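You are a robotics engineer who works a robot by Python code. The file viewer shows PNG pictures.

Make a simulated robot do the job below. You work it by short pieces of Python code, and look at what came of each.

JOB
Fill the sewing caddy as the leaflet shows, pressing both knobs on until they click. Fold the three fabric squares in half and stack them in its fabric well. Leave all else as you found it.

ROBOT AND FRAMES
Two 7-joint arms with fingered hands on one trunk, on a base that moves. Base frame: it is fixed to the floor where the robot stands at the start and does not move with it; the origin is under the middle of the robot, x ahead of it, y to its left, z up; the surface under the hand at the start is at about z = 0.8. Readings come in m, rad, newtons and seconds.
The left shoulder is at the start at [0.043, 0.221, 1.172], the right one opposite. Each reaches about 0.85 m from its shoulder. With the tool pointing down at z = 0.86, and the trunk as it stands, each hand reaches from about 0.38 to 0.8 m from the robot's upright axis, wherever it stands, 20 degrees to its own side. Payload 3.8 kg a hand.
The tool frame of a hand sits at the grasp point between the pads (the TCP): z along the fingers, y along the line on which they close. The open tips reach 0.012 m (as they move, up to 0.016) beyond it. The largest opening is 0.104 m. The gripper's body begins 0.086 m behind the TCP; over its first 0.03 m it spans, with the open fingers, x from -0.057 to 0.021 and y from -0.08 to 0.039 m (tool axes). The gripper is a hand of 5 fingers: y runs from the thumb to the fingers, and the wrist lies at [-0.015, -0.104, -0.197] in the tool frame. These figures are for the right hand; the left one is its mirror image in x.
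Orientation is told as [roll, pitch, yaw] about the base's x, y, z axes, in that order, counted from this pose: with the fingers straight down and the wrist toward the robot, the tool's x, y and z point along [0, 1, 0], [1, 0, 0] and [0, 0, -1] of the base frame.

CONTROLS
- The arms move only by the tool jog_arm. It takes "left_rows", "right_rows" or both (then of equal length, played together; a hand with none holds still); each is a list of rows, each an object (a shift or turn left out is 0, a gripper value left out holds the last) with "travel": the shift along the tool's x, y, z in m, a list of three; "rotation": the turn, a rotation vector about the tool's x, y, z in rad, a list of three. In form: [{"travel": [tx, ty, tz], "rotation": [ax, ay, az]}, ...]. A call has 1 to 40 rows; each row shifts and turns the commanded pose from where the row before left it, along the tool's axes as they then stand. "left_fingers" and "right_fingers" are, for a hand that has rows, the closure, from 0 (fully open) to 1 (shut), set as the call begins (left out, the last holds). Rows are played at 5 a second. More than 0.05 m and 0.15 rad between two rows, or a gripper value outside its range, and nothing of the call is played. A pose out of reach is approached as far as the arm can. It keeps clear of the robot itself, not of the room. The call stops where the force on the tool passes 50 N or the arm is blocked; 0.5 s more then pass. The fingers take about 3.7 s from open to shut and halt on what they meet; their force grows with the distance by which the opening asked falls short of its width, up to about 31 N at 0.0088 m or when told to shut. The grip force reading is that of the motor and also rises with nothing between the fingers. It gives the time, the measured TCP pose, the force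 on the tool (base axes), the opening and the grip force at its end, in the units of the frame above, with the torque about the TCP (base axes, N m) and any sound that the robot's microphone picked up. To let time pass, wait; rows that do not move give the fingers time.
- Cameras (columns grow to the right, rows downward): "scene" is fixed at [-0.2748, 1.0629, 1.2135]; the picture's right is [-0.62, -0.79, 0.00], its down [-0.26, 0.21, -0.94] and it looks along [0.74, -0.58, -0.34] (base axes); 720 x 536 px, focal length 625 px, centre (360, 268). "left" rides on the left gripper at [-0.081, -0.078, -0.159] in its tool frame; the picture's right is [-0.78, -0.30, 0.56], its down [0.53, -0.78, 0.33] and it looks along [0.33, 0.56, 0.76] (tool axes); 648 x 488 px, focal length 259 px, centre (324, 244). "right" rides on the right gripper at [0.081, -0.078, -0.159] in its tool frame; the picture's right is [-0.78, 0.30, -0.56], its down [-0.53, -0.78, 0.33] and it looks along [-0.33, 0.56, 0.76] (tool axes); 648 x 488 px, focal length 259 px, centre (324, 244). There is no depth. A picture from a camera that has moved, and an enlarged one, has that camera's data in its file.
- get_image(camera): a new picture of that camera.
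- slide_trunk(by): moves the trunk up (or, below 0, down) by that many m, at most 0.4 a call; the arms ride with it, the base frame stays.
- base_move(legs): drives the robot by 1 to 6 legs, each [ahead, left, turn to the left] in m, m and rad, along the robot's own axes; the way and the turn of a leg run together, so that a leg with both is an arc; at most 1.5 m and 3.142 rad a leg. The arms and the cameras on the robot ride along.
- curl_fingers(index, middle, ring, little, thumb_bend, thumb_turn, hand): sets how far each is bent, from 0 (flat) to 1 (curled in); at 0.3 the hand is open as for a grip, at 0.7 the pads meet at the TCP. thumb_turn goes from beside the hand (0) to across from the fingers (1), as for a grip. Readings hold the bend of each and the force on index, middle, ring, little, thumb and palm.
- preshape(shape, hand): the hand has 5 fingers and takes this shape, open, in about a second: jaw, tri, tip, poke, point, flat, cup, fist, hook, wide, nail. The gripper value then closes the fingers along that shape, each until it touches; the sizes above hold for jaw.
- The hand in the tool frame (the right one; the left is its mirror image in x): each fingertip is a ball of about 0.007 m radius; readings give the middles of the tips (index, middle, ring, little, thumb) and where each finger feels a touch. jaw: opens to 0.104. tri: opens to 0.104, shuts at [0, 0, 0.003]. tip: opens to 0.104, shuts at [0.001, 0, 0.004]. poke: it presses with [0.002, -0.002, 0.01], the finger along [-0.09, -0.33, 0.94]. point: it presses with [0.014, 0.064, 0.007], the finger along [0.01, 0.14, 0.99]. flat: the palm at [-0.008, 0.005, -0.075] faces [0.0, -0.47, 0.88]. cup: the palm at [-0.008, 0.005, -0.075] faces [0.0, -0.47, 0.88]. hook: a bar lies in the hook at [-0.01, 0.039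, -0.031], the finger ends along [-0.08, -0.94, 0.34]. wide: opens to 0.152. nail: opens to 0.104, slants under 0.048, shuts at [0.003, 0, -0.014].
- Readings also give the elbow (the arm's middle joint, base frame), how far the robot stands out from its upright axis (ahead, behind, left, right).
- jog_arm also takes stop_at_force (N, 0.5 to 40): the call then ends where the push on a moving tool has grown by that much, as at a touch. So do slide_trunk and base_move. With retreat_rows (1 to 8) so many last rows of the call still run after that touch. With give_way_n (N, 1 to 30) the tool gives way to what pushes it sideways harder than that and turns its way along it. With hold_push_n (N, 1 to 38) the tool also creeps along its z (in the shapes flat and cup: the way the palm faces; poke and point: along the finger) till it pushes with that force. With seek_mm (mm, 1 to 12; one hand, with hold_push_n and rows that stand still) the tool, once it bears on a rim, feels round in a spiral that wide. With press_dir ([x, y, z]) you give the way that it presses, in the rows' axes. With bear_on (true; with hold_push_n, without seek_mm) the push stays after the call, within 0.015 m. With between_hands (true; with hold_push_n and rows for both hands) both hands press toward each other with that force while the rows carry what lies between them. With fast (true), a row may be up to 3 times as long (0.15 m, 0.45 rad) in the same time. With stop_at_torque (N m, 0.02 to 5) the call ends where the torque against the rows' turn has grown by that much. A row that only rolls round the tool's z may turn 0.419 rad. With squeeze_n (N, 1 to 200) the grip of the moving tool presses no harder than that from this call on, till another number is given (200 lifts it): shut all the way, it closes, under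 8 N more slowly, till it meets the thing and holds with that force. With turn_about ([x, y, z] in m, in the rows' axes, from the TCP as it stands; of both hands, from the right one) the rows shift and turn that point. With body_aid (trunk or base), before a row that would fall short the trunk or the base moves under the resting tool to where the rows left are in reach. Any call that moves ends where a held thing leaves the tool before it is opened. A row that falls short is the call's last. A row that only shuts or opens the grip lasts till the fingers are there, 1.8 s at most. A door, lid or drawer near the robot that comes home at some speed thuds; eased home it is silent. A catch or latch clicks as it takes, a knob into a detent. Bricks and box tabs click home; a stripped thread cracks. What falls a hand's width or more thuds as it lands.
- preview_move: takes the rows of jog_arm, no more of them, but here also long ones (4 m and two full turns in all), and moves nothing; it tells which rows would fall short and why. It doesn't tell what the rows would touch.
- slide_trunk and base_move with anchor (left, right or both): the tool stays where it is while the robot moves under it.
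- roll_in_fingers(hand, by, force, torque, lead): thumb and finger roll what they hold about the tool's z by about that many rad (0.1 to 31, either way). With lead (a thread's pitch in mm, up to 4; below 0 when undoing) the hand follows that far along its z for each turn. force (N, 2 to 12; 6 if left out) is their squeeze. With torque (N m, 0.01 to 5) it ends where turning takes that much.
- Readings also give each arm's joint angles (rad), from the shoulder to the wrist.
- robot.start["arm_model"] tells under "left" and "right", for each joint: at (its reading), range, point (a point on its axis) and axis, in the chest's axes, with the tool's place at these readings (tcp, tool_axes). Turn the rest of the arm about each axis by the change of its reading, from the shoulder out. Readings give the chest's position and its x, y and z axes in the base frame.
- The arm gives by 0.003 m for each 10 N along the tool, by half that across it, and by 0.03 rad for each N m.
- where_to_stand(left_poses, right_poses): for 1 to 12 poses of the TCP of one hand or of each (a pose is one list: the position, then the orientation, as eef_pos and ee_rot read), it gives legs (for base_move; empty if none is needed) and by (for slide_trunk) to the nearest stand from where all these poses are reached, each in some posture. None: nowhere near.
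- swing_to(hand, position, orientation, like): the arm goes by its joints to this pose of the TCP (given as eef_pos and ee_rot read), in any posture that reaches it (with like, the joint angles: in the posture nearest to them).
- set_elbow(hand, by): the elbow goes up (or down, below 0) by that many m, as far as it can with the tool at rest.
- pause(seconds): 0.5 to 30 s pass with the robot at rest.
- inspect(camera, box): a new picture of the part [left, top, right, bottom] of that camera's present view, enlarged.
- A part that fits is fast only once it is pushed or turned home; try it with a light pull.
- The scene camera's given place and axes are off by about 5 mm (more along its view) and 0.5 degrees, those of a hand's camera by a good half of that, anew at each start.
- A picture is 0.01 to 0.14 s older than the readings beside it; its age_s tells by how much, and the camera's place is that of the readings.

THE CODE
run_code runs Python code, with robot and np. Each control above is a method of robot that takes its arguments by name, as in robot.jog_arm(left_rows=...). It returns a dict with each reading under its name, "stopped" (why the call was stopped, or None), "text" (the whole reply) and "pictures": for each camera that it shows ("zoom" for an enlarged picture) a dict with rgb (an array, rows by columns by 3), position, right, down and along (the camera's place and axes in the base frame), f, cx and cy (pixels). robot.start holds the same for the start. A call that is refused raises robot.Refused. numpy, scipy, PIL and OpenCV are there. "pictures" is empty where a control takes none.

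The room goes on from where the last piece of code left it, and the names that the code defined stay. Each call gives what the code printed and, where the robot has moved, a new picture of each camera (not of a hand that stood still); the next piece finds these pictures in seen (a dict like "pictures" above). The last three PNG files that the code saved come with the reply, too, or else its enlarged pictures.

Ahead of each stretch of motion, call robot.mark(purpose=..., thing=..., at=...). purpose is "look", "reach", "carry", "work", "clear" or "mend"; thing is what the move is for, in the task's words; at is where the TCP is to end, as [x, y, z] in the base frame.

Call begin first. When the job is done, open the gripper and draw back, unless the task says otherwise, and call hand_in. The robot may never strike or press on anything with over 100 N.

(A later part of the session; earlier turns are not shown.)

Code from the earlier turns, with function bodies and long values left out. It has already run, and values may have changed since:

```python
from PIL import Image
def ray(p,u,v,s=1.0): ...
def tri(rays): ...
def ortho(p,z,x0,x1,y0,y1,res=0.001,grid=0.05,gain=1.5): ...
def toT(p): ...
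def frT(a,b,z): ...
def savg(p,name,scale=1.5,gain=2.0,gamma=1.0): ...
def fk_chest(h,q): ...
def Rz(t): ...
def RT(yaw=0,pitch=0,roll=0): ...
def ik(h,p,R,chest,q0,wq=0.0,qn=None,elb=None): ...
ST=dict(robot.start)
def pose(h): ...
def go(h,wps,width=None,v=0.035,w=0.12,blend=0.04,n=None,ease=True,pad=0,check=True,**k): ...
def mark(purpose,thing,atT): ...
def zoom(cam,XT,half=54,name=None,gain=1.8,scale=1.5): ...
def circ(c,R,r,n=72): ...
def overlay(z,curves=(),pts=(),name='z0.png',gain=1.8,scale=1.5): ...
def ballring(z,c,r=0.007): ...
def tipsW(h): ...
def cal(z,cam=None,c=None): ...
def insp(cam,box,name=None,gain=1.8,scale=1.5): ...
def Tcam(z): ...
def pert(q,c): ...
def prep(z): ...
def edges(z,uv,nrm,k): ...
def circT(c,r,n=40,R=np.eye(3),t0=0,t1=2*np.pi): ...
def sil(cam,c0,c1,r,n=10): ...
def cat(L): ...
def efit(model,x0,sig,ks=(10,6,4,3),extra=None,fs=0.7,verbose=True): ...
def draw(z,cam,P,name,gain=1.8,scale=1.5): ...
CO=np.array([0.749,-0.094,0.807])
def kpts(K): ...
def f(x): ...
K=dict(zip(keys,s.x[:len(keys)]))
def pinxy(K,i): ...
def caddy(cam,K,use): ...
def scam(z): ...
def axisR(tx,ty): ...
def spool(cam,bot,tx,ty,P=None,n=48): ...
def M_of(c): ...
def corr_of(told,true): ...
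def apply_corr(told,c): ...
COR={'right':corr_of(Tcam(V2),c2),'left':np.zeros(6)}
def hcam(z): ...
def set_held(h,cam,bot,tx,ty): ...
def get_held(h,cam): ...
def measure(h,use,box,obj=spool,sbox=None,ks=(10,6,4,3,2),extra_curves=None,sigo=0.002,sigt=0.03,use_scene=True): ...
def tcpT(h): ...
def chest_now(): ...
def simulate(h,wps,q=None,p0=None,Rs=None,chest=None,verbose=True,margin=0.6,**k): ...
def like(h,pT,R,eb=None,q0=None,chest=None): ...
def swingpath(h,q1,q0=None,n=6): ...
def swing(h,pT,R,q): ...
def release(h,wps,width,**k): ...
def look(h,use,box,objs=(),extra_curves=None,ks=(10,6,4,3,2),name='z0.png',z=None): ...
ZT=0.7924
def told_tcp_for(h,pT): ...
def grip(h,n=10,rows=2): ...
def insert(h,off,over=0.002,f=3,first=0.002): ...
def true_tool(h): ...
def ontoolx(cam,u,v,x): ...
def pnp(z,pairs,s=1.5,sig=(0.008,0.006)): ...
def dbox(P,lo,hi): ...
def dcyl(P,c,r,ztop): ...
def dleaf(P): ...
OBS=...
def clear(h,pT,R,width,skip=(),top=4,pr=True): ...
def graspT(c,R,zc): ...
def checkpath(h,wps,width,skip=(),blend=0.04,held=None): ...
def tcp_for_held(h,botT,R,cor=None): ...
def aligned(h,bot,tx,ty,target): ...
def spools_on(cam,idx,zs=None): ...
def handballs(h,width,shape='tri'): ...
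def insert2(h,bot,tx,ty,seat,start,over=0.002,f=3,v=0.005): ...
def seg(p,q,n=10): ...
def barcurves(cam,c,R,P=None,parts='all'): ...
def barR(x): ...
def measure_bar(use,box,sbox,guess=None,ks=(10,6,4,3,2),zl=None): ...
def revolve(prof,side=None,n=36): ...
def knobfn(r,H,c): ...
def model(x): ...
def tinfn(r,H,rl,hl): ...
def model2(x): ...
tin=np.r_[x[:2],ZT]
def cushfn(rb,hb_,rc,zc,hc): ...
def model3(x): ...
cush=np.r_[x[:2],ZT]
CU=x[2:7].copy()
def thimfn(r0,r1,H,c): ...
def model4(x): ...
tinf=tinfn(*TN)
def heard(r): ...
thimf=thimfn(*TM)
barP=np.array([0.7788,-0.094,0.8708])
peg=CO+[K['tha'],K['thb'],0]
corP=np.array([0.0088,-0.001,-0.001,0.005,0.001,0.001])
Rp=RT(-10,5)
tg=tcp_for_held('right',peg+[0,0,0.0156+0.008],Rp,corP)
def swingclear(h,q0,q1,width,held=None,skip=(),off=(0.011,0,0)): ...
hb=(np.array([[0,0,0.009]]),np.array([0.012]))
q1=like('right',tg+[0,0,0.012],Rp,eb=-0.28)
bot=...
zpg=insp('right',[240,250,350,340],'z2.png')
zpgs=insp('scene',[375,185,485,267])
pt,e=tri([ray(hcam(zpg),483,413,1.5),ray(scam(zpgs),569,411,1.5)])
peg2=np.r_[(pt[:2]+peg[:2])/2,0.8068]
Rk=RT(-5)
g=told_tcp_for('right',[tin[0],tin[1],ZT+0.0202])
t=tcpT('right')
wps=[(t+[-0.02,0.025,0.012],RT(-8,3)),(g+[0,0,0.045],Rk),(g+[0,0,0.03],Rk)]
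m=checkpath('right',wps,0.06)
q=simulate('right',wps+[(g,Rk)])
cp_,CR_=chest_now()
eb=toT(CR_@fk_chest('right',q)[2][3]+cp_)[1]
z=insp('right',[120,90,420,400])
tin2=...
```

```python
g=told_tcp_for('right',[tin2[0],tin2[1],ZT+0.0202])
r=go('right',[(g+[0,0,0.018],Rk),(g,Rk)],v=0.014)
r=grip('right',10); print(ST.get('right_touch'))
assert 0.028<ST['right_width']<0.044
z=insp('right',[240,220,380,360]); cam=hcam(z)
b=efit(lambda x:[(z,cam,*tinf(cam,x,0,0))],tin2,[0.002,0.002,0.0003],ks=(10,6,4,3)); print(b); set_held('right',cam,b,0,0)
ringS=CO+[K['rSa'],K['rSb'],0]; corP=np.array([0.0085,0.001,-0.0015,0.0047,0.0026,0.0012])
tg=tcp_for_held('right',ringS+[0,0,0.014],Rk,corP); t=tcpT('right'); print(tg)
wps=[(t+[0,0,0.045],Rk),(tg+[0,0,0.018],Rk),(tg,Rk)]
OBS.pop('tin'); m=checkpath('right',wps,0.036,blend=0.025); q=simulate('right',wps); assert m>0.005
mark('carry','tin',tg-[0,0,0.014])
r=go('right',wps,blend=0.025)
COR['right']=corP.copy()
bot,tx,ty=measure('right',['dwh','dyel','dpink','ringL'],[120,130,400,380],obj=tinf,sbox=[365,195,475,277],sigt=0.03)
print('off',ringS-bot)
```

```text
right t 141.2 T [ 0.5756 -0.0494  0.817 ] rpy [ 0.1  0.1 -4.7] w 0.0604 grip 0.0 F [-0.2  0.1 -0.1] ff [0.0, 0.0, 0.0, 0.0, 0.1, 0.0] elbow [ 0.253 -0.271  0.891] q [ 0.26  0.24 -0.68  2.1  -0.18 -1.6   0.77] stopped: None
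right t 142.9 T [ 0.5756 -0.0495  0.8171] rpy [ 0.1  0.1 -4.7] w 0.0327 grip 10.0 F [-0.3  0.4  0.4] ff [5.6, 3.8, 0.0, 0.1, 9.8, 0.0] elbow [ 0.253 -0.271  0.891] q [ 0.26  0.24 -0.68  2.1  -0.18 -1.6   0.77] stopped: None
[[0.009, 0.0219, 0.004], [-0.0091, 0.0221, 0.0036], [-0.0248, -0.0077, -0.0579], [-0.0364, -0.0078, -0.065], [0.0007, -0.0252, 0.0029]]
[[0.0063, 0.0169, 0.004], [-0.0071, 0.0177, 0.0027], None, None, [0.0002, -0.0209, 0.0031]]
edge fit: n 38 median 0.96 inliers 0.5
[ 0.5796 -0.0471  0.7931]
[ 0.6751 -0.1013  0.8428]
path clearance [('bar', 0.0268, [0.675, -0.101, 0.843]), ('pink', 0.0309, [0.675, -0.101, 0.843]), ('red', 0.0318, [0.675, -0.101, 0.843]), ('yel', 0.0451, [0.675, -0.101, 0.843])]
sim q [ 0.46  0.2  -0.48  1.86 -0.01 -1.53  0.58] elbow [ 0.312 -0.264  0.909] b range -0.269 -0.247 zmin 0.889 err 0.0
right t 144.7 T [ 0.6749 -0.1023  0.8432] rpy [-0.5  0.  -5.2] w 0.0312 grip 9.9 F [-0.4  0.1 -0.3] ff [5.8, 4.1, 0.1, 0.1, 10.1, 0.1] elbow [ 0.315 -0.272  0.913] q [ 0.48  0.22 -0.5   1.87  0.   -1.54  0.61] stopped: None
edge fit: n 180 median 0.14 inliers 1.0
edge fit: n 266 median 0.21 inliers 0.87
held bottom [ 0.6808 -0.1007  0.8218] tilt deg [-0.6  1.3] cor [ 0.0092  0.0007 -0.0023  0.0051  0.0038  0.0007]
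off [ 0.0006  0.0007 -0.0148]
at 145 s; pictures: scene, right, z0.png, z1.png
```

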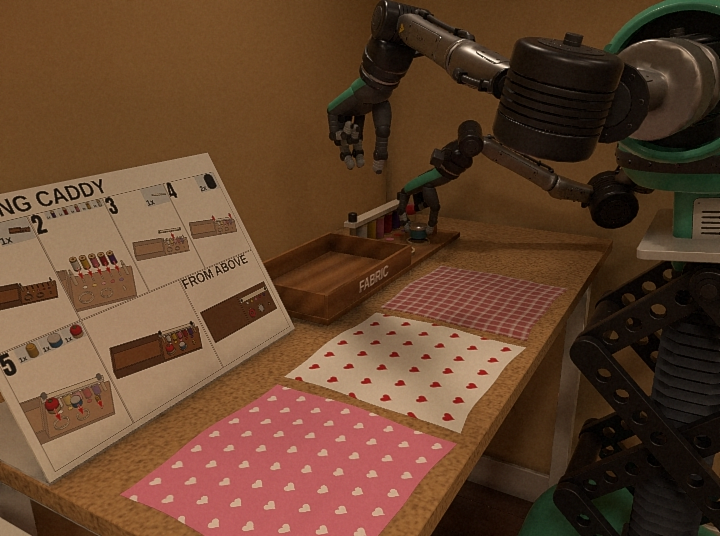

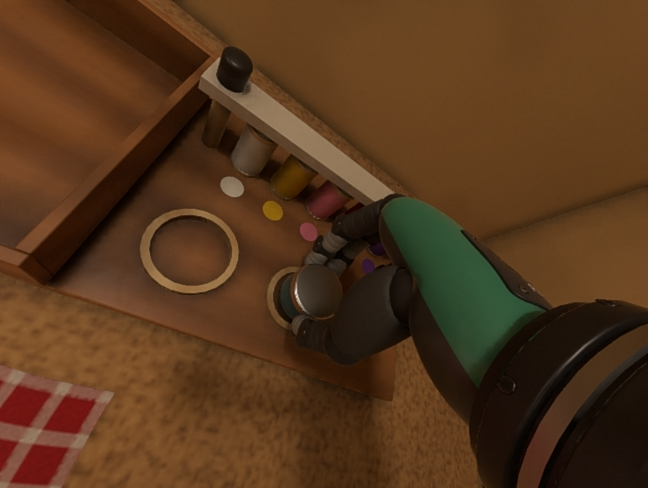

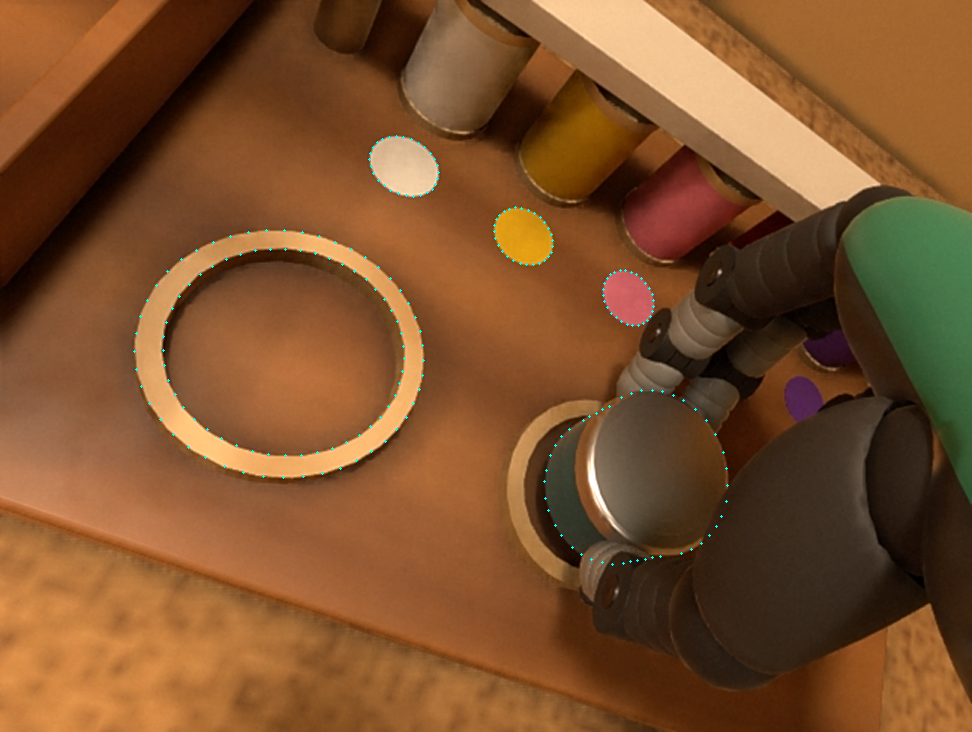

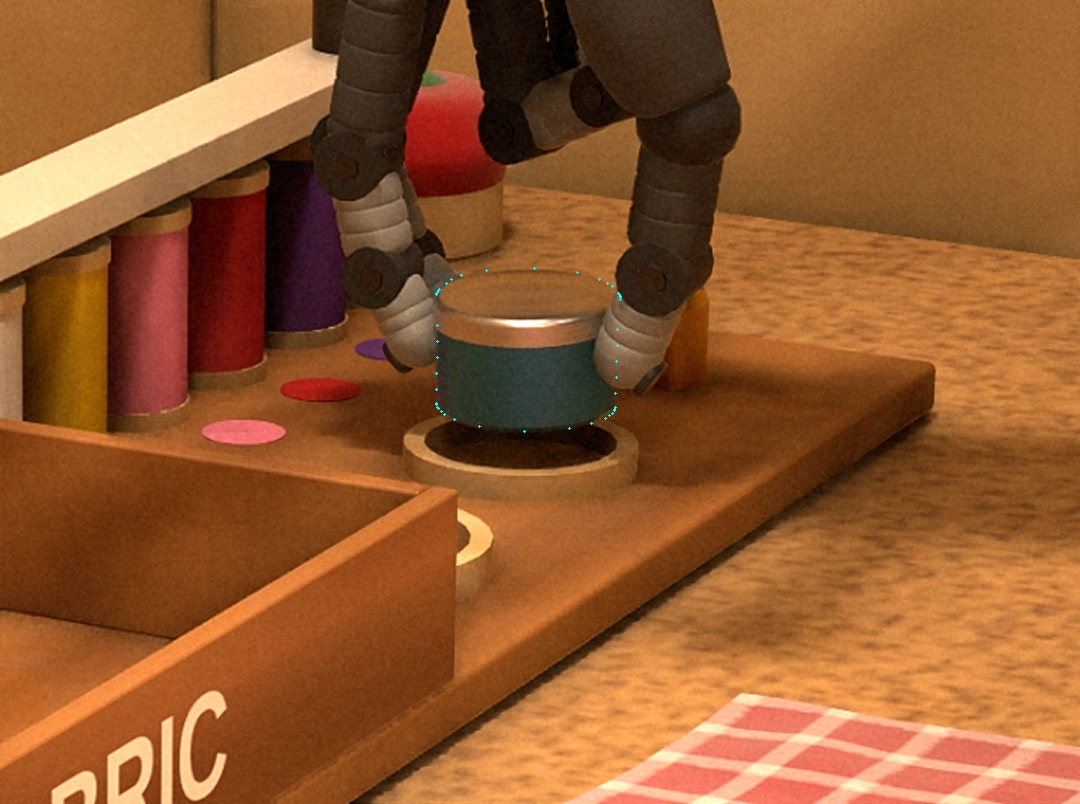

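```python
r=insert('right',ringS-bot+[0.0002,0,0],first=0.003,over=0.0015,f=2.5)
zs=insp('scene',[365,195,475,277],'z0.png')
OBS['tin']=lambda P:dcyl(P,ringS,0.021,0.834)
Rc=RT(-10); COR_c=np.array([0.0105,-0.0035,0.0,0.007,0.001,0.001])
for cd in [(0,0,0),(-15,0,0),(15,0,0)]:
    R=RT(*cd); p=graspT(cush,R,ZT+0.0255); q,e,pts=ik('right',frT(*(p-[0.0105,-0.003,0])),R,chest_now(),np.array([0.77,0.22,0.03,1.14,0.24,-1.17,-0.13]),wq=0.001)
    print(cd,'ik',round(e,4),q.round(2),'elbow',toT(pts[3]).round(3)); clear('right',p,R,0.07)
```

```text
right t 146.3 T [ 0.6763 -0.1011  0.8297] rpy [-0.4 -0.2 -5.2] w 0.0312 grip 10.3 F [0.2 0.  0.3] ff [6.1, 4.2, 0.0, 0.1, 10.2, 0.0] elbow [ 0.311 -0.271  0.911] q [ 0.46  0.22 -0.51  1.84 -0.01 -1.5   0.62] stopped: stopped in row 4 (right hand): the force on the tool changed by as much as was asked; the commanded pose now lies on the row's line, as far along as the tool got
aim [ 0.6757 -0.1015  0.8269] went [ 0.0014  0.0012 -0.0135] wanted [ 0.0008  0.0007 -0.0148]
(0, 0, 0) ik 0.0 [ 0.73  0.22  0.03  1.21  0.24 -1.2  -0.12] elbow [ 0.378 -0.286  0.958]
   [('side wall', 0.0447), ('back wall', 0.0477), ('bar', 0.0791), ('postR', 0.081)]
(-15, 0, 0) ik 0.0 [ 0.72  0.16  0.03  1.25  0.01 -1.22  0.18] elbow [ 0.378 -0.269  0.953]
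   [('side wall', 0.0454), ('back wall', 0.0523), ('bar', 0.0706), ('postR', 0.0732)]
(15, 0, 0) ik 0.0 [ 0.78  0.26  0.04  1.13  0.45 -1.22 -0.44] elbow [ 0.386 -0.298  0.969]
   [('side wall', 0.0183), ('back wall', 0.0472), ('bar', 0.0852), ('postR', 0.0888)]
at 146 s; pictures: scene, right, z0.png
```

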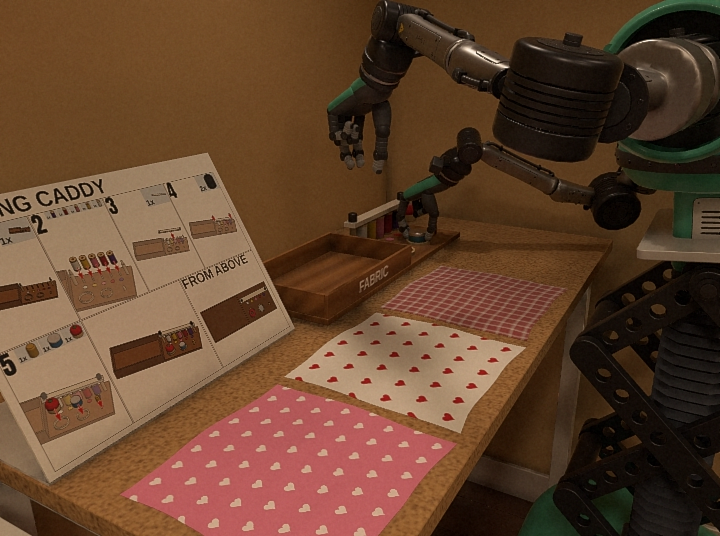

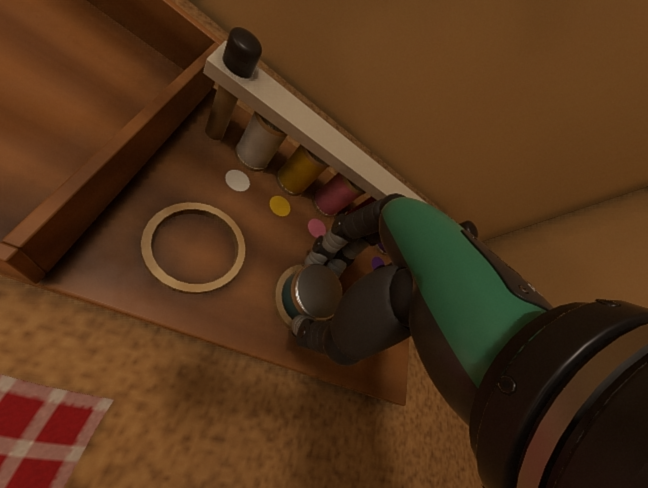

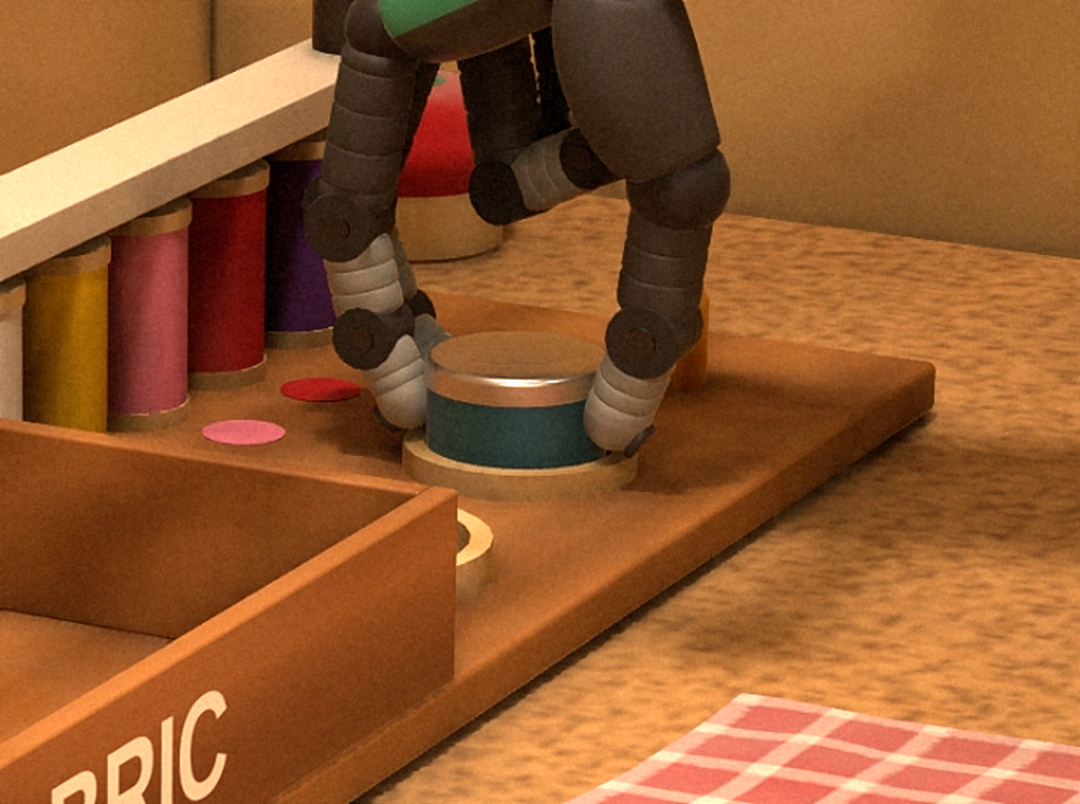

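```python
OBS['cush']=lambda P:dcyl(P,cush,0.027,ZT+0.047)
t=tcpT('right'); Rc=RT(-8); COR_keep=COR['right'].copy()
COR['right']=COR_c.copy(); g=told_tcp_for('right',graspT(cush,Rc,ZT+0.0255)); COR['right']=COR_keep
for top,dz in [((0.675,-0.13,0.915),0.06),((0.675,-0.17,0.91),0.055),((0.675,-0.12,0.935),0.07)]:
    wps=[(t+[0,0,0.055],None),(np.array(top),Rc)]
    q0=simulate('right',wps); q1=like('right',g+[0,0,dz],Rc,eb=-0.28,q0=q0); swingclear('right',q0,q1,0.072)
```

```text
sim q [ 0.58  0.25 -0.44  1.96  0.08 -1.73  0.59] elbow [ 0.341 -0.282  0.929] b range -0.282 -0.268 zmin 0.911 err 0.0001
like [ 0.79  0.2   0.04  1.33  0.12 -1.36  0.04] err 0.0 elbow [ 0.39  -0.28   0.967]
swing clearance [('postR', 0.0105, [0.737, -0.199, 0.911]), ('bar', 0.029, [0.745, -0.209, 0.91]), ('cush', 0.0347, [0.804, -0.315, 0.882])]
sim q [ 0.55  0.37 -0.39  1.99  0.19 -1.68  0.59] elbow [ 0.331 -0.316  0.934] b range -0.316 -0.269 zmin 0.911 err 0.0001
like [ 0.78  0.2   0.03  1.32  0.12 -1.35  0.04] err 0.0 elbow [ 0.389 -0.28   0.966]
swing clearance [('postR', 0.0103, [0.726, -0.216, 0.911]), ('bar', 0.0294, [0.734, -0.225, 0.911]), ('cush', 0.0302, [0.804, -0.315, 0.877])]
sim q [ 0.63  0.23 -0.45  1.96  0.08 -1.79  0.6 ] elbow [ 0.355 -0.276  0.937] b range -0.276 -0.268 zmin 0.911 err 0.0
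like [ 0.8   0.2   0.04  1.34  0.12 -1.39  0.04] err 0.0 elbow [ 0.393 -0.28   0.97 ]
swing clearance [('postR', 0.0274, [0.742, -0.195, 0.928]), ('bar', 0.044, [0.777, -0.253, 0.916]), ('cush', 0.0442, [0.804, -0.315, 0.892])]
at 146 s; pictures: none, as the robot has not moved
```

```python
mark('clear','tin',(0.675,-0.12,0.935))
r=release('right',[(t+[-0.002,0,0.06],None),(np.array([0.675,-0.125,0.935]),Rc)],0.07,v=0.035)
q1=like('right',g+[0,0,0.062],Rc,eb=-0.28); m=swingclear('right',np.array(ST['right_joint angles']),q1,0.072); assert m>0.012
mark('reach','pincushion',g)
r=swing('right',g+[0,0,0.062],Rc,q1)
COR['right']=COR_c.copy(); cushf=cushfn(*CU)
z=insp('right',[0,150,400,460])
cam,(cu2,)=look('right',['dpur','dred','postR'],None,[(cushf,cush+[0,0,0.0005],0.0003)],z=z,ks=(10,6,4,3,2),extra_curves=lambda c:[barcurves(c,barP,Rz(np.pi/2)),cushf(c,cush+[0,0,0.0005],0,0)])
print(true_tool('right')[0])
zs=insp('scene',[355,160,465,242],'z1.png')
```

```text
right t 149.0 T [ 0.6744 -0.1258  0.9342] rpy [ 0.1 -0.2 -8.1] w 0.0711 grip 0.0 F [ 0.1 -0.3 -0.1] ff [0.0, 0.1, 0.0, 0.0, 0.0, 0.0] elbow [ 0.348 -0.269  0.931] q [ 0.6   0.21 -0.41  1.98  0.05 -1.78  0.56] stopped: None
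like [ 0.79  0.2   0.04  1.33  0.12 -1.37  0.04] err 0.0 elbow [ 0.391 -0.28   0.968]
swing clearance [('postR', 0.0216, [0.74, -0.199, 0.922]), ('cush', 0.0367, [0.803, -0.315, 0.884]), ('bar', 0.0387, [0.754, -0.219, 0.917])]
right t 150.6 T [ 0.8039 -0.3143  0.8837] rpy [-0.1  0.2 -8. ] w 0.0711 grip 0.1 F [-0.3 -0.3  0. ] ff [0.1, 0.1, 0.0, 0.0, 0.0, 0.0] elbow [ 0.391 -0.281  0.969] q [ 0.79  0.21  0.03  1.32  0.13 -1.37  0.04] stopped: None
edge fit: n 115 median 0.43 inliers 0.7
edge fit: n 32 median 0.35 inliers 0.88
obj [ 0.8138 -0.3169  0.7929]
cor [ 0.0112 -0.0042  0.0017  0.008  -0.0006  0.0023]
[ 0.8155 -0.3171  0.8847]
at 151 s; pictures: scene, right, z0.png, z1.png
```

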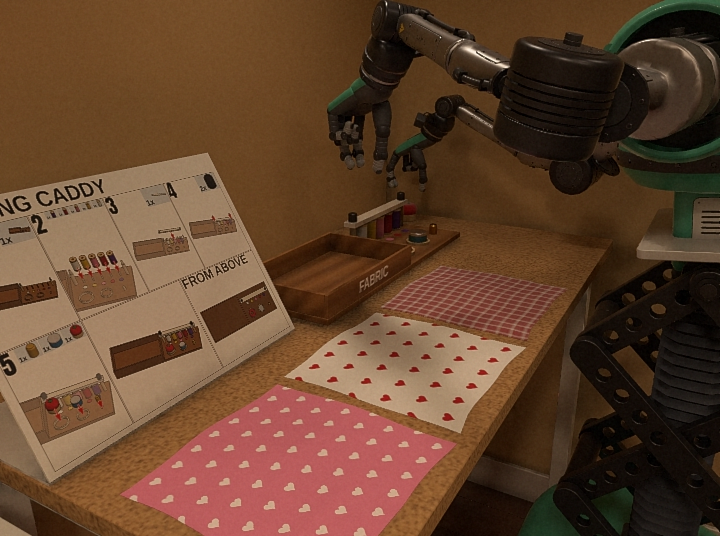

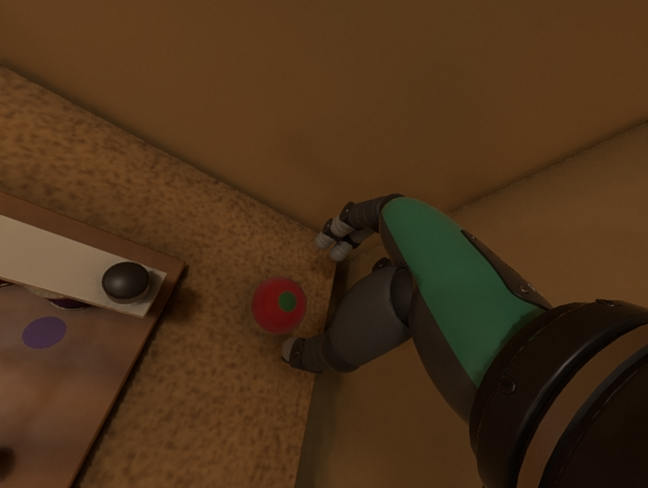

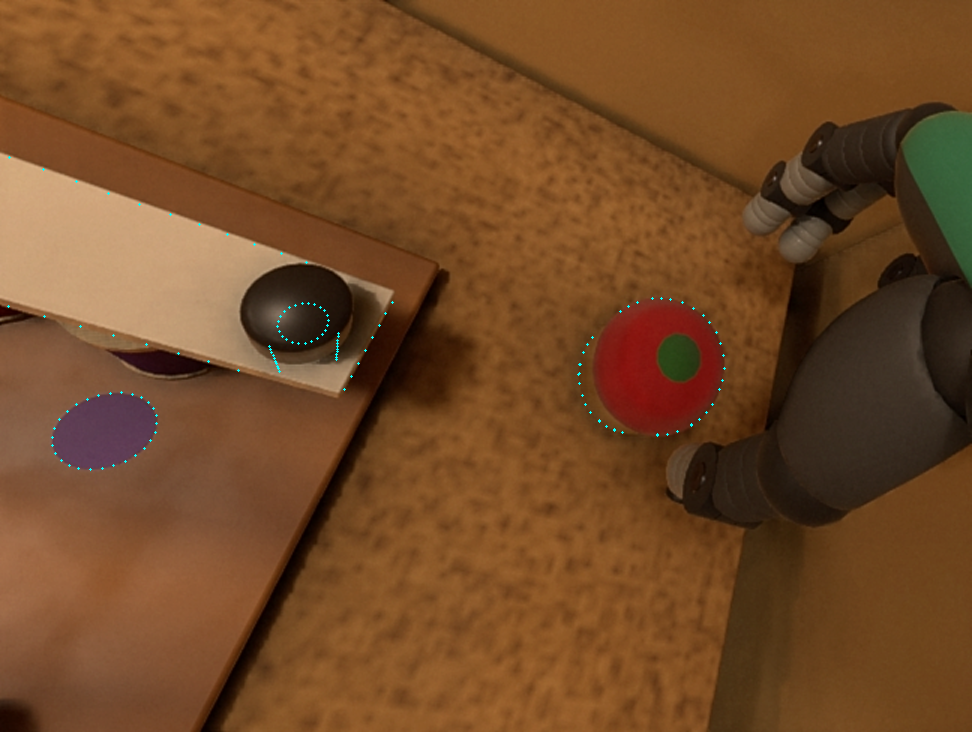

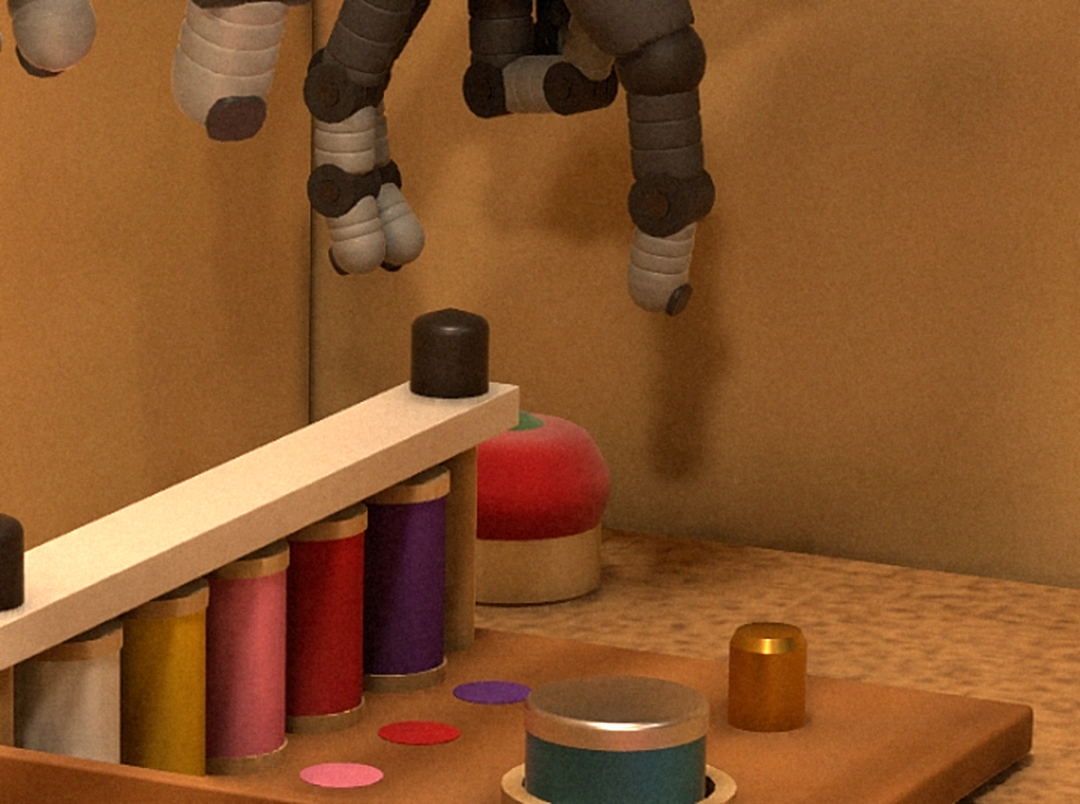

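```python
g=told_tcp_for('right',graspT(cu2,Rc,ZT+0.0258))+[0.0005,0,0]
r=go('right',[(g+[0,0,0.04],Rc),(g,Rc)],v=0.02)
r=grip('right',9); print(ST.get('right_touch'))
z=insp('right',[220,200,400,380],'z0.png'); cam=hcam(z); zs=insp('scene',[355,170,465,252],'z1.png'); cs=scam(zs)
b=efit(lambda x:[(z,cam,*cushf(cam,x,0,0)),(zs,cs,*cushf(cs,x,0,0))],cu2,[0.002,0.002,0.0003],ks=(10,6,4,3)); print(b); set_held('right',cam,b,0,0)
ringL=CO+[K['rLa'],K['rLb'],0]; corP=np.array([0.0085,0.003,-0.002,0.0045,0.004,0.0008]); Rp=RT(-8)
tg=tcp_for_held('right',ringL+[0,0,0.017],Rp,corP); t=tcpT('right'); print(tg)
hb=(np.array([[0,0,0.004]]+[[0.017*np.cos(a),0.017*np.sin(a),0.0215] for a in np.arange(8)*np.pi/4]),np.array([0.027]+[0.009]*8))
OBS.pop('cush')
wps=[(t+[-0.01,0,0.06],Rc),((0.675,-0.285,0.90),Rc),((0.665,-0.05,0.895),Rp),(tg+[0,0,0.02],Rp),(tg,Rp)]
m=checkpath('right',wps,0.05,held=hb); q=simulate('right',wps)
```

```text
right t 152.0 T [ 0.8029 -0.3142  0.8208] rpy [ 0.  -0.3 -8. ] w 0.0711 grip 0.0 F [-0.4  0.1  0.1] ff [0.0, 0.0, 0.0, 0.1, 0.0, 0.0] elbow [ 0.374 -0.288  0.956] q [ 0.71  0.24 -0.02  1.25  0.17 -1.2   0.08] stopped: None
right t 153.7 T [ 0.8029 -0.3143  0.8207] rpy [ 0.  -0.3 -8. ] w 0.0429 grip 9.4 F [-0.1 -0.1  0.2] ff [3.9, 3.5, 0.0, 0.0, 7.6, 0.0] elbow [ 0.374 -0.288  0.956] q [ 0.71  0.24 -0.02  1.25  0.17 -1.2   0.08] stopped: None
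[[0.0085, 0.0265, 0.004], [-0.0088, 0.0258, 0.0032], [-0.0241, -0.0069, -0.0582], [-0.0359, -0.0083, -0.0642], [0.0, -0.0316, 0.0032]]
[[0.007, 0.0235, 0.0027], [-0.0067, 0.0212, 0.0023], None, None, [-0.0007, -0.0267, 0.0023]]
edge fit: n 52 median 1.42 inliers 0.46
[ 0.8145 -0.3171  0.793 ]
[ 0.6735 -0.0166  0.8554]
path clearance [('bar', 0.0247, [0.674, -0.017, 0.855]), ('wh', 0.0289, [0.674, -0.017, 0.855]), ('tin', 0.0301, [0.667, -0.045, 0.891]), ('yel', 0.032, [0.674, -0.017, 0.855])]
sim q [ 0.74  0.22 -0.86  1.74  0.09 -1.62  0.98] elbow [ 0.376 -0.264  0.951] b range -0.321 -0.261 zmin 0.92 err 0.0001
at 154 s; pictures: scene, right, z0.png, z1.png
```

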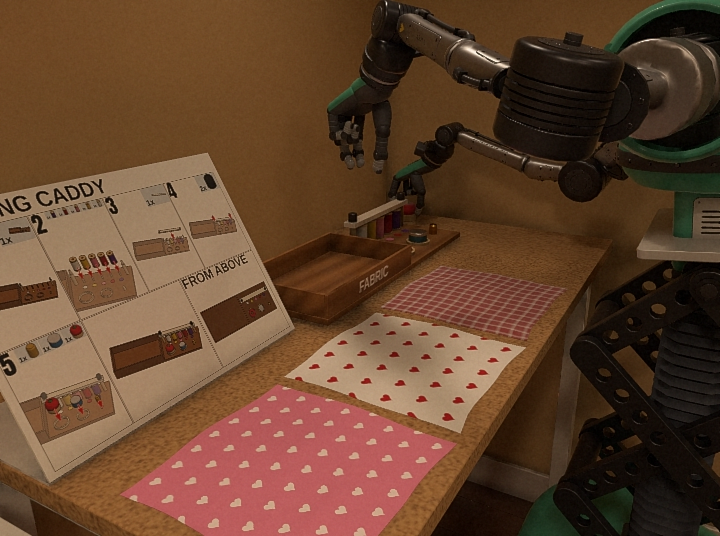

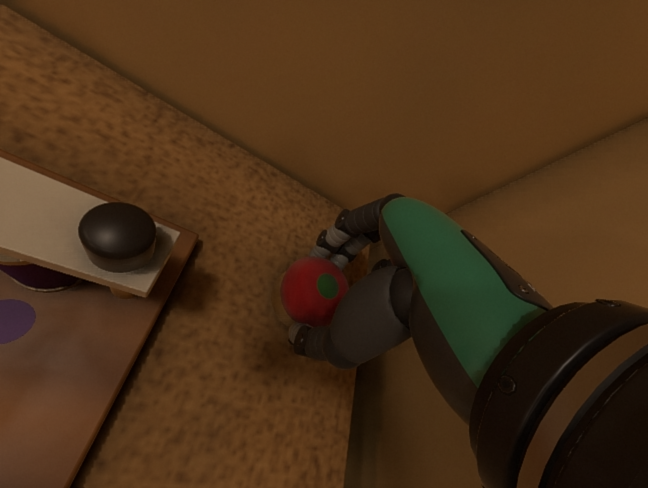

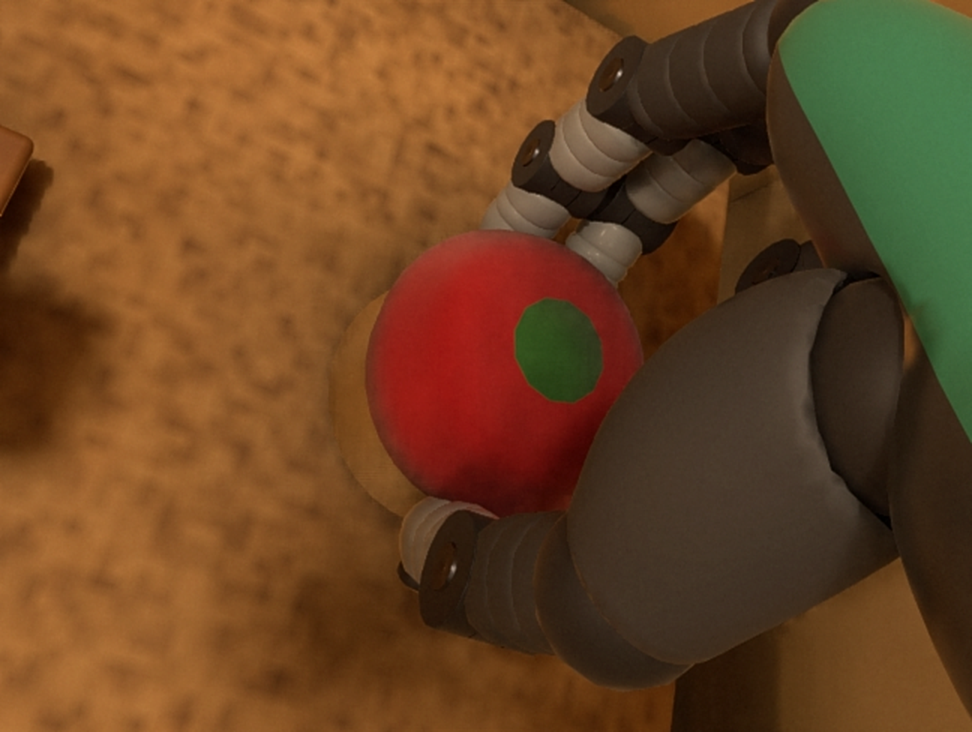

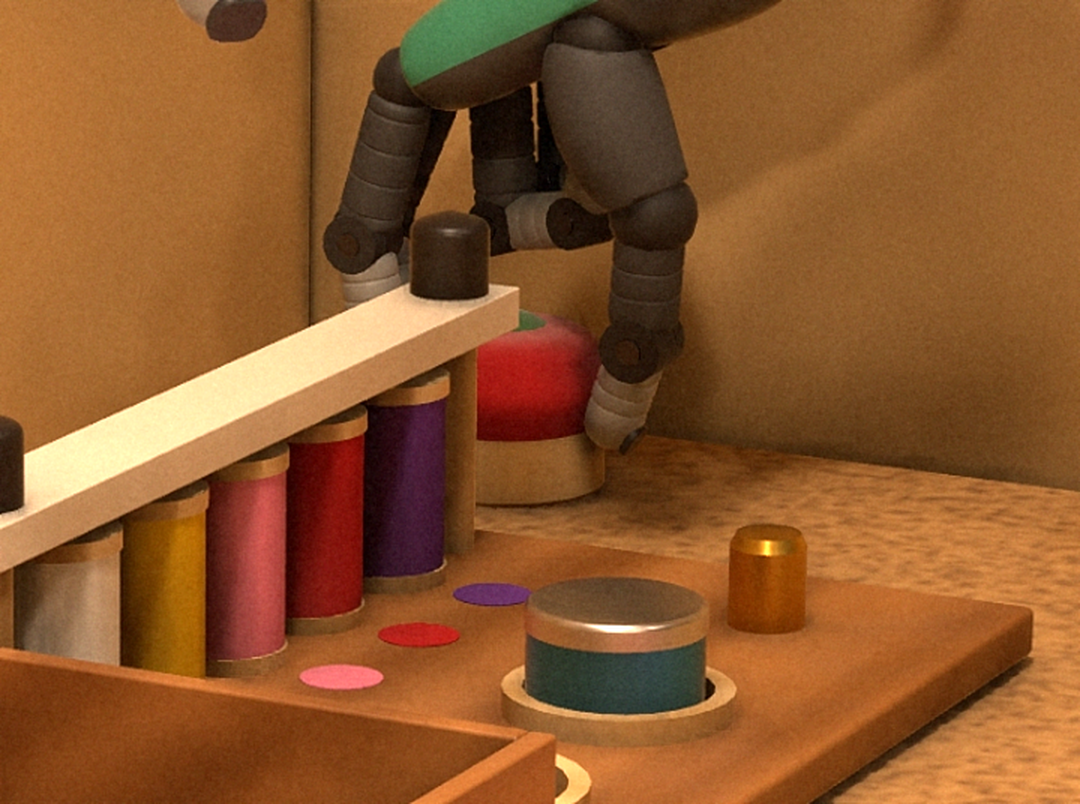

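```python
mark('carry','pincushion',tg-[0,0,0.017])
r=go('right',wps,v=0.04)
COR['right']=corP.copy()
def cushfit(cam,bot,tx,ty):
    R=axisR(tx,ty); d=R.T@(cam['position']-bot); a=np.arctan2(d[1],d[0])
    return cat([cushf(cam,bot,tx,ty),circT(bot,CU[0],24,R,a-1.3,a+1.4)])
bot,tx,ty=measure('right',['dwh','dyel','dpink','ringL','postL'],[170,130,420,390],obj=cushfit,sbox=[345,195,455,277],sigt=0.05)
print('off',ringL-bot)
```

```text
right t 157.0 T [ 0.6739 -0.0163  0.8561] rpy [ 0.3  0.  -8.1] w 0.0422 grip 9.0 F [-0.1 -0.3 -0.3] ff [4.5, 4.7, 0.0, 0.0, 9.2, 0.0] elbow [ 0.376 -0.264  0.951] q [ 0.75  0.23 -0.86  1.74  0.09 -1.62  0.98] stopped: None
edge fit: n 163 median 0.3 inliers 0.8
edge fit: n 249 median 0.35 inliers 0.75
held bottom [ 0.6784 -0.0137  0.8278] tilt deg [2.2 1.3] cor [ 0.0088  0.0012 -0.0021  0.0037  0.0055  0.0007]
off [ 0.0028  0.0008 -0.0208]
at 157 s; pictures: scene, right, z0.png, z1.png
```

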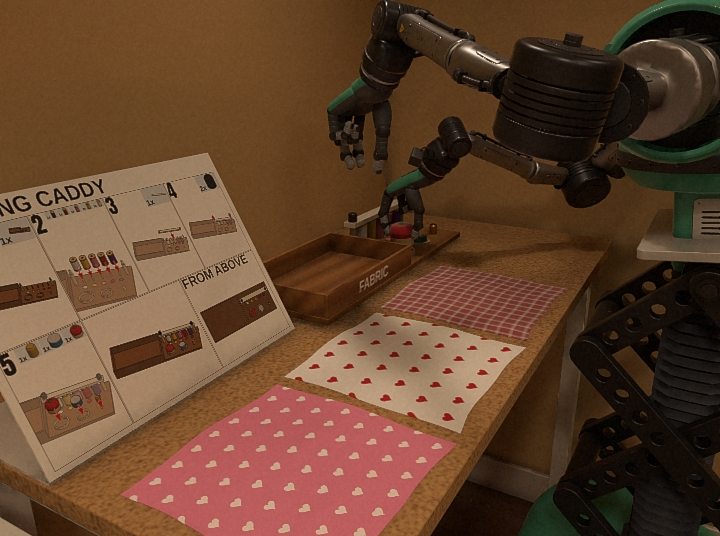

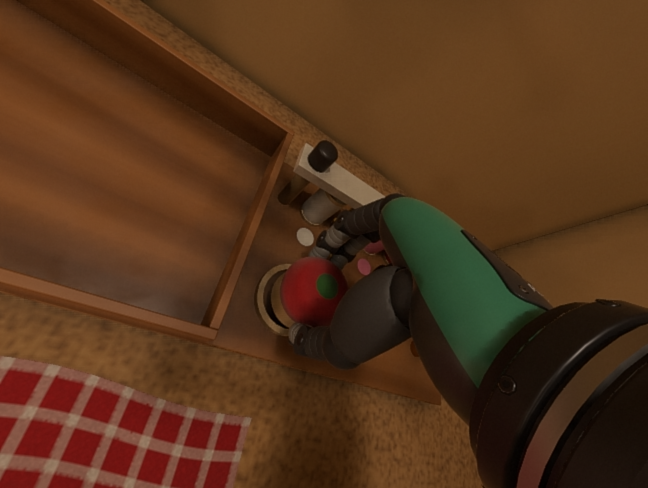

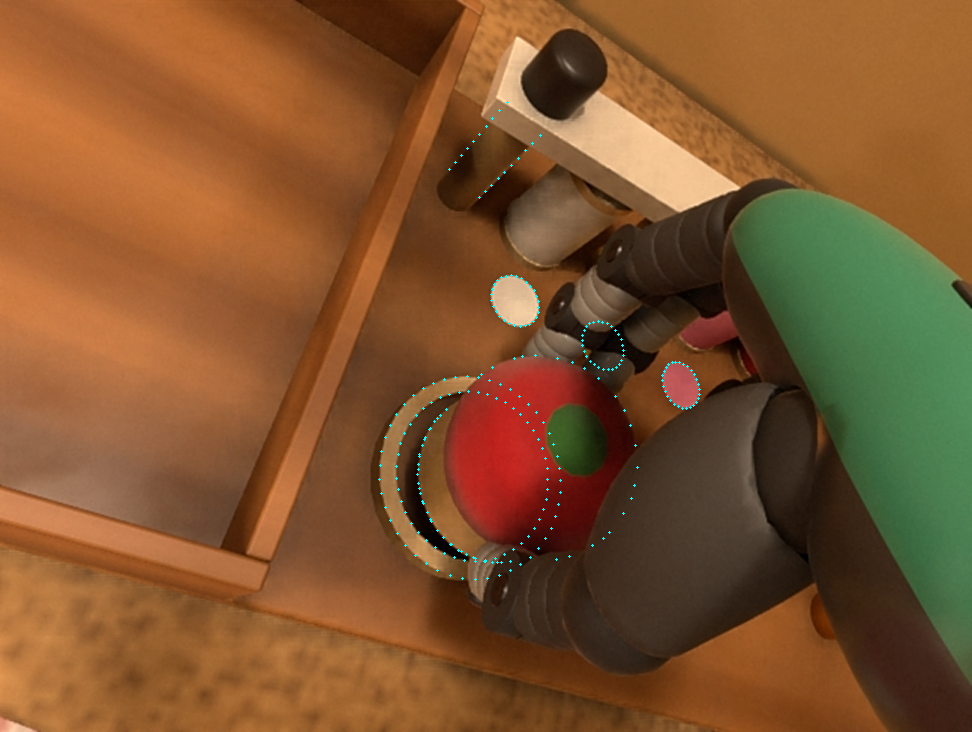

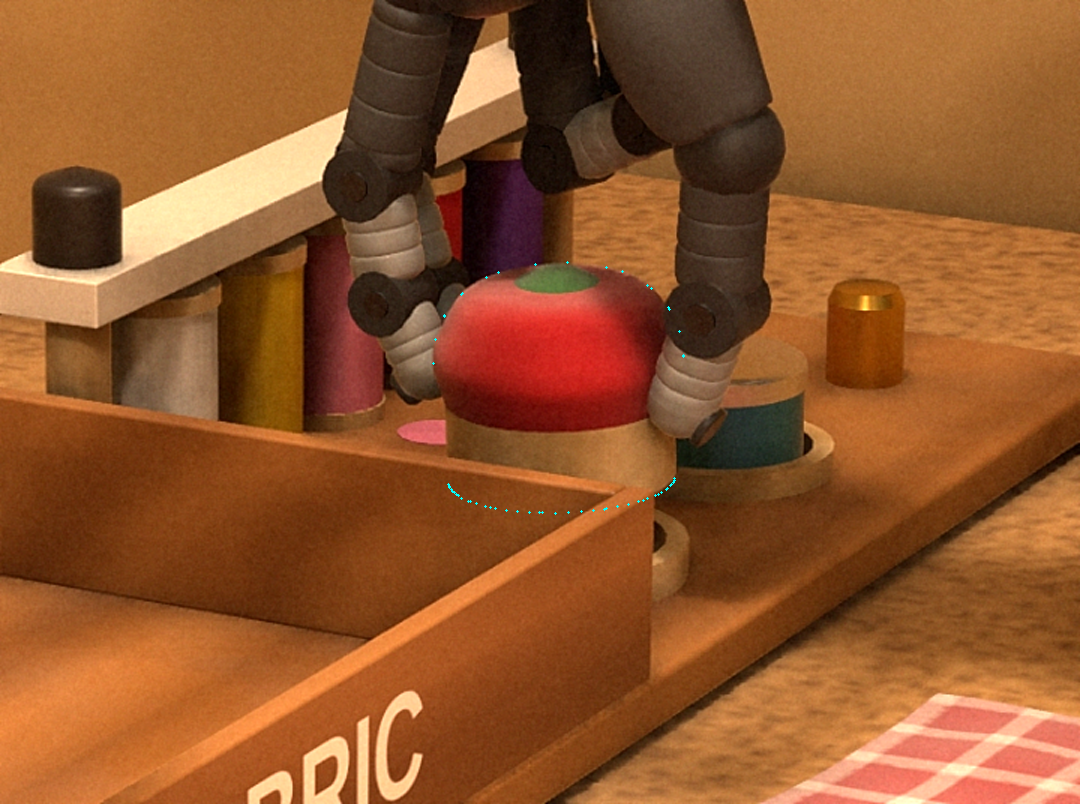

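```python
r=insert2('right',bot,tx,ty,ringL,0.821,over=0.0015,f=2.5,v=0.004)
z=insp('right',[220,200,400,380],'z0.png'); zs=insp('scene',[345,195,455,277],'z1.png')
```

```text
right t 158.4 T [ 0.6758 -0.0157  0.8356] rpy [ 1.7 -1.8 -8. ] w 0.0422 grip 8.9 F [0.3 0.1 2.3] ff [4.3, 4.6, 0.0, 0.1, 8.7, 0.1] elbow [ 0.366 -0.27   0.943] q [ 0.7   0.24 -0.87  1.74  0.05 -1.54  1.01] stopped: None
left over [0.     0.0004 0.0002]
at 158 s; pictures: scene, right, z0.png, z1.png
```

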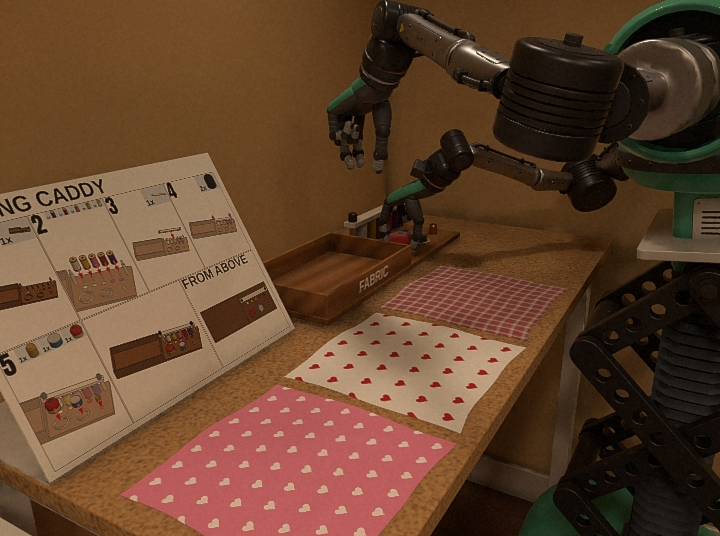

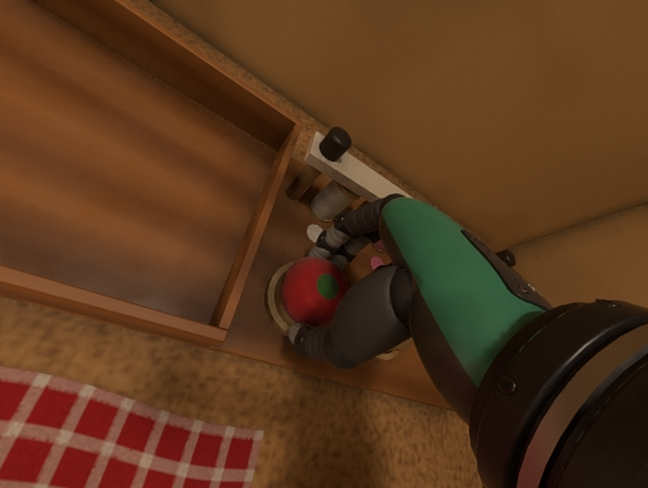

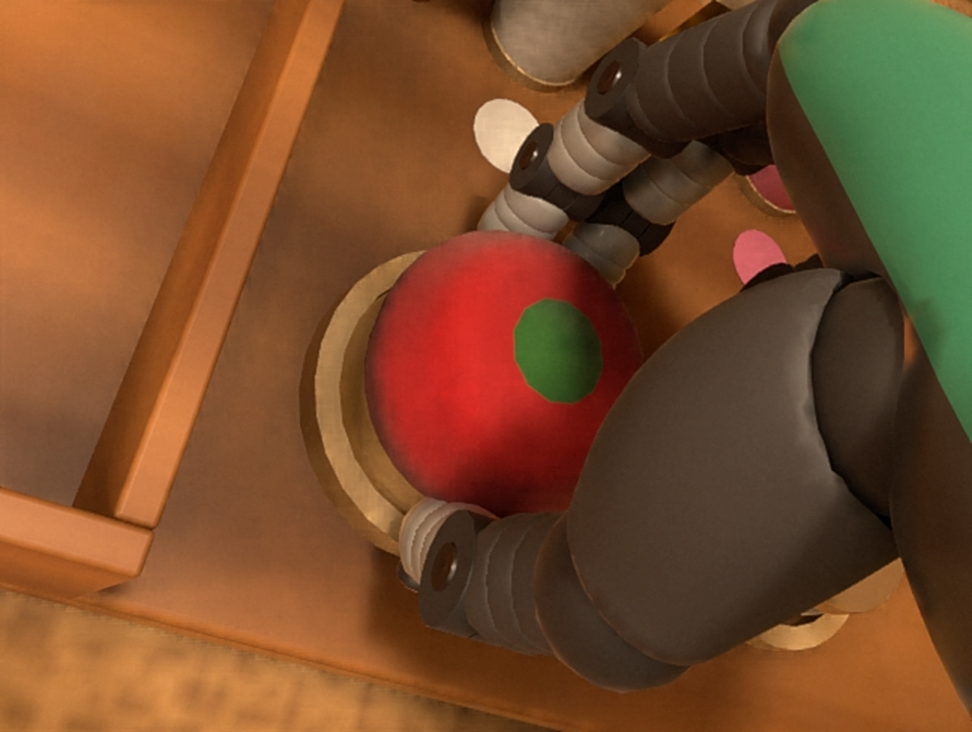

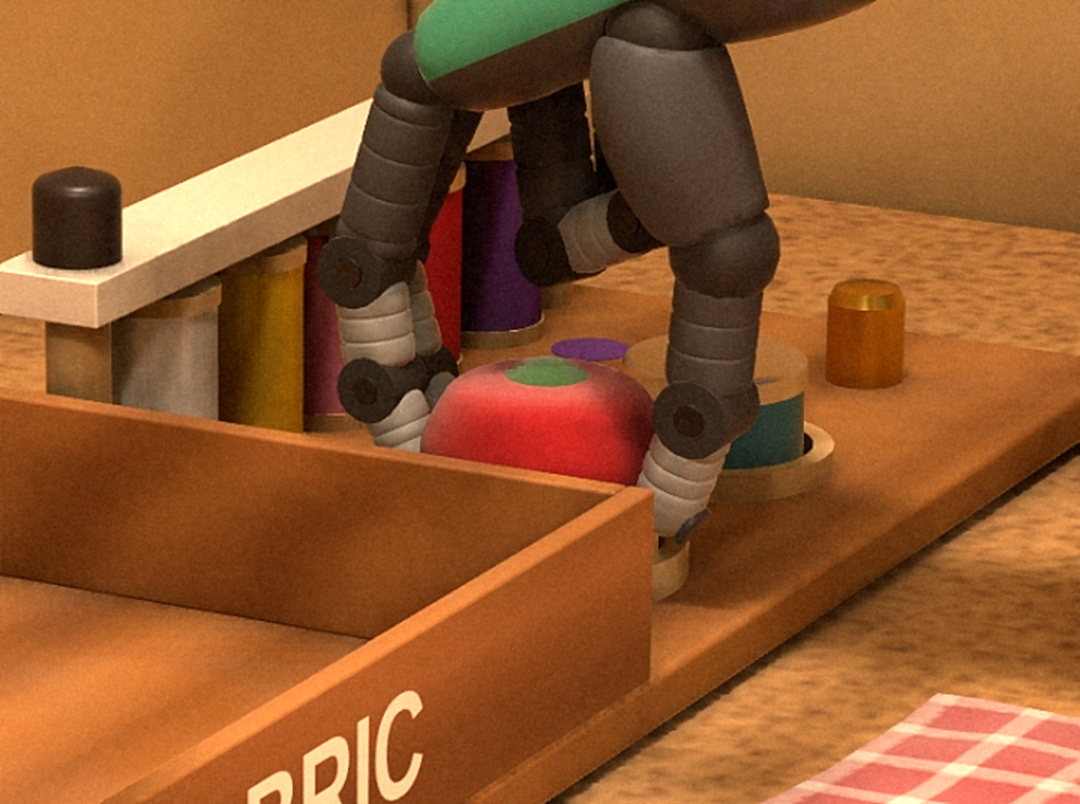

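```python
OBS['cush']=lambda P:dcyl(P,ringL,0.027,0.854)
t=tcpT('right'); tp=np.array([0.60,-0.075,0.92]); mark('clear','pincushion',tp)
wps=[(t+[-0.002,0,0.06],None),(tp,RT(8))]
simulate('right',wps)
r=release('right',wps,0.066,v=0.03,blend=0.025)
zc=[insp('scene',b) for b in ([370,245,580,360],[270,295,540,450],[110,370,470,536])]
def orthoC(cam,z,a0,a1,b0,b1,res=0.0005,grid=0.05,gain=1.4): return ortho(cam,z,a0,a1,b0,b1,res,grid,gain)
ims=[orthoC(scam(z),0.794,0.30,0.65,b0,b0+0.32,res=0.0006) for z,b0 in zip(zc,(-0.05,0.22,0.5))]
Image.fromarray(np.concatenate(ims[::-1],1)).save('z0.png')
savg(zc[1],'z1.png',gain=1.3)
z=insp('right',[150,20,480,300],'z2.png')
```

```text
sim q [ 0.9   0.7  -0.95  2.2   0.54 -1.59  0.98] elbow [ 0.369 -0.389  1.015] b range -0.389 -0.269 zmin 0.944 err 0.0002
right t 161.4 T [ 0.599  -0.075   0.9182] rpy [-0.1 -0.1  7.7] w 0.0661 grip 0.0 F [-0.2  0.4  0.1] ff [0.0, 0.0, 0.1, 0.0, 0.1, 0.0] elbow [ 0.34  -0.345  0.955] q [ 0.64  0.5  -0.7   2.21  0.35 -1.7   0.76] stopped: None
at 161 s; pictures: scene, right, z0.png, z1.png, z2.png
```

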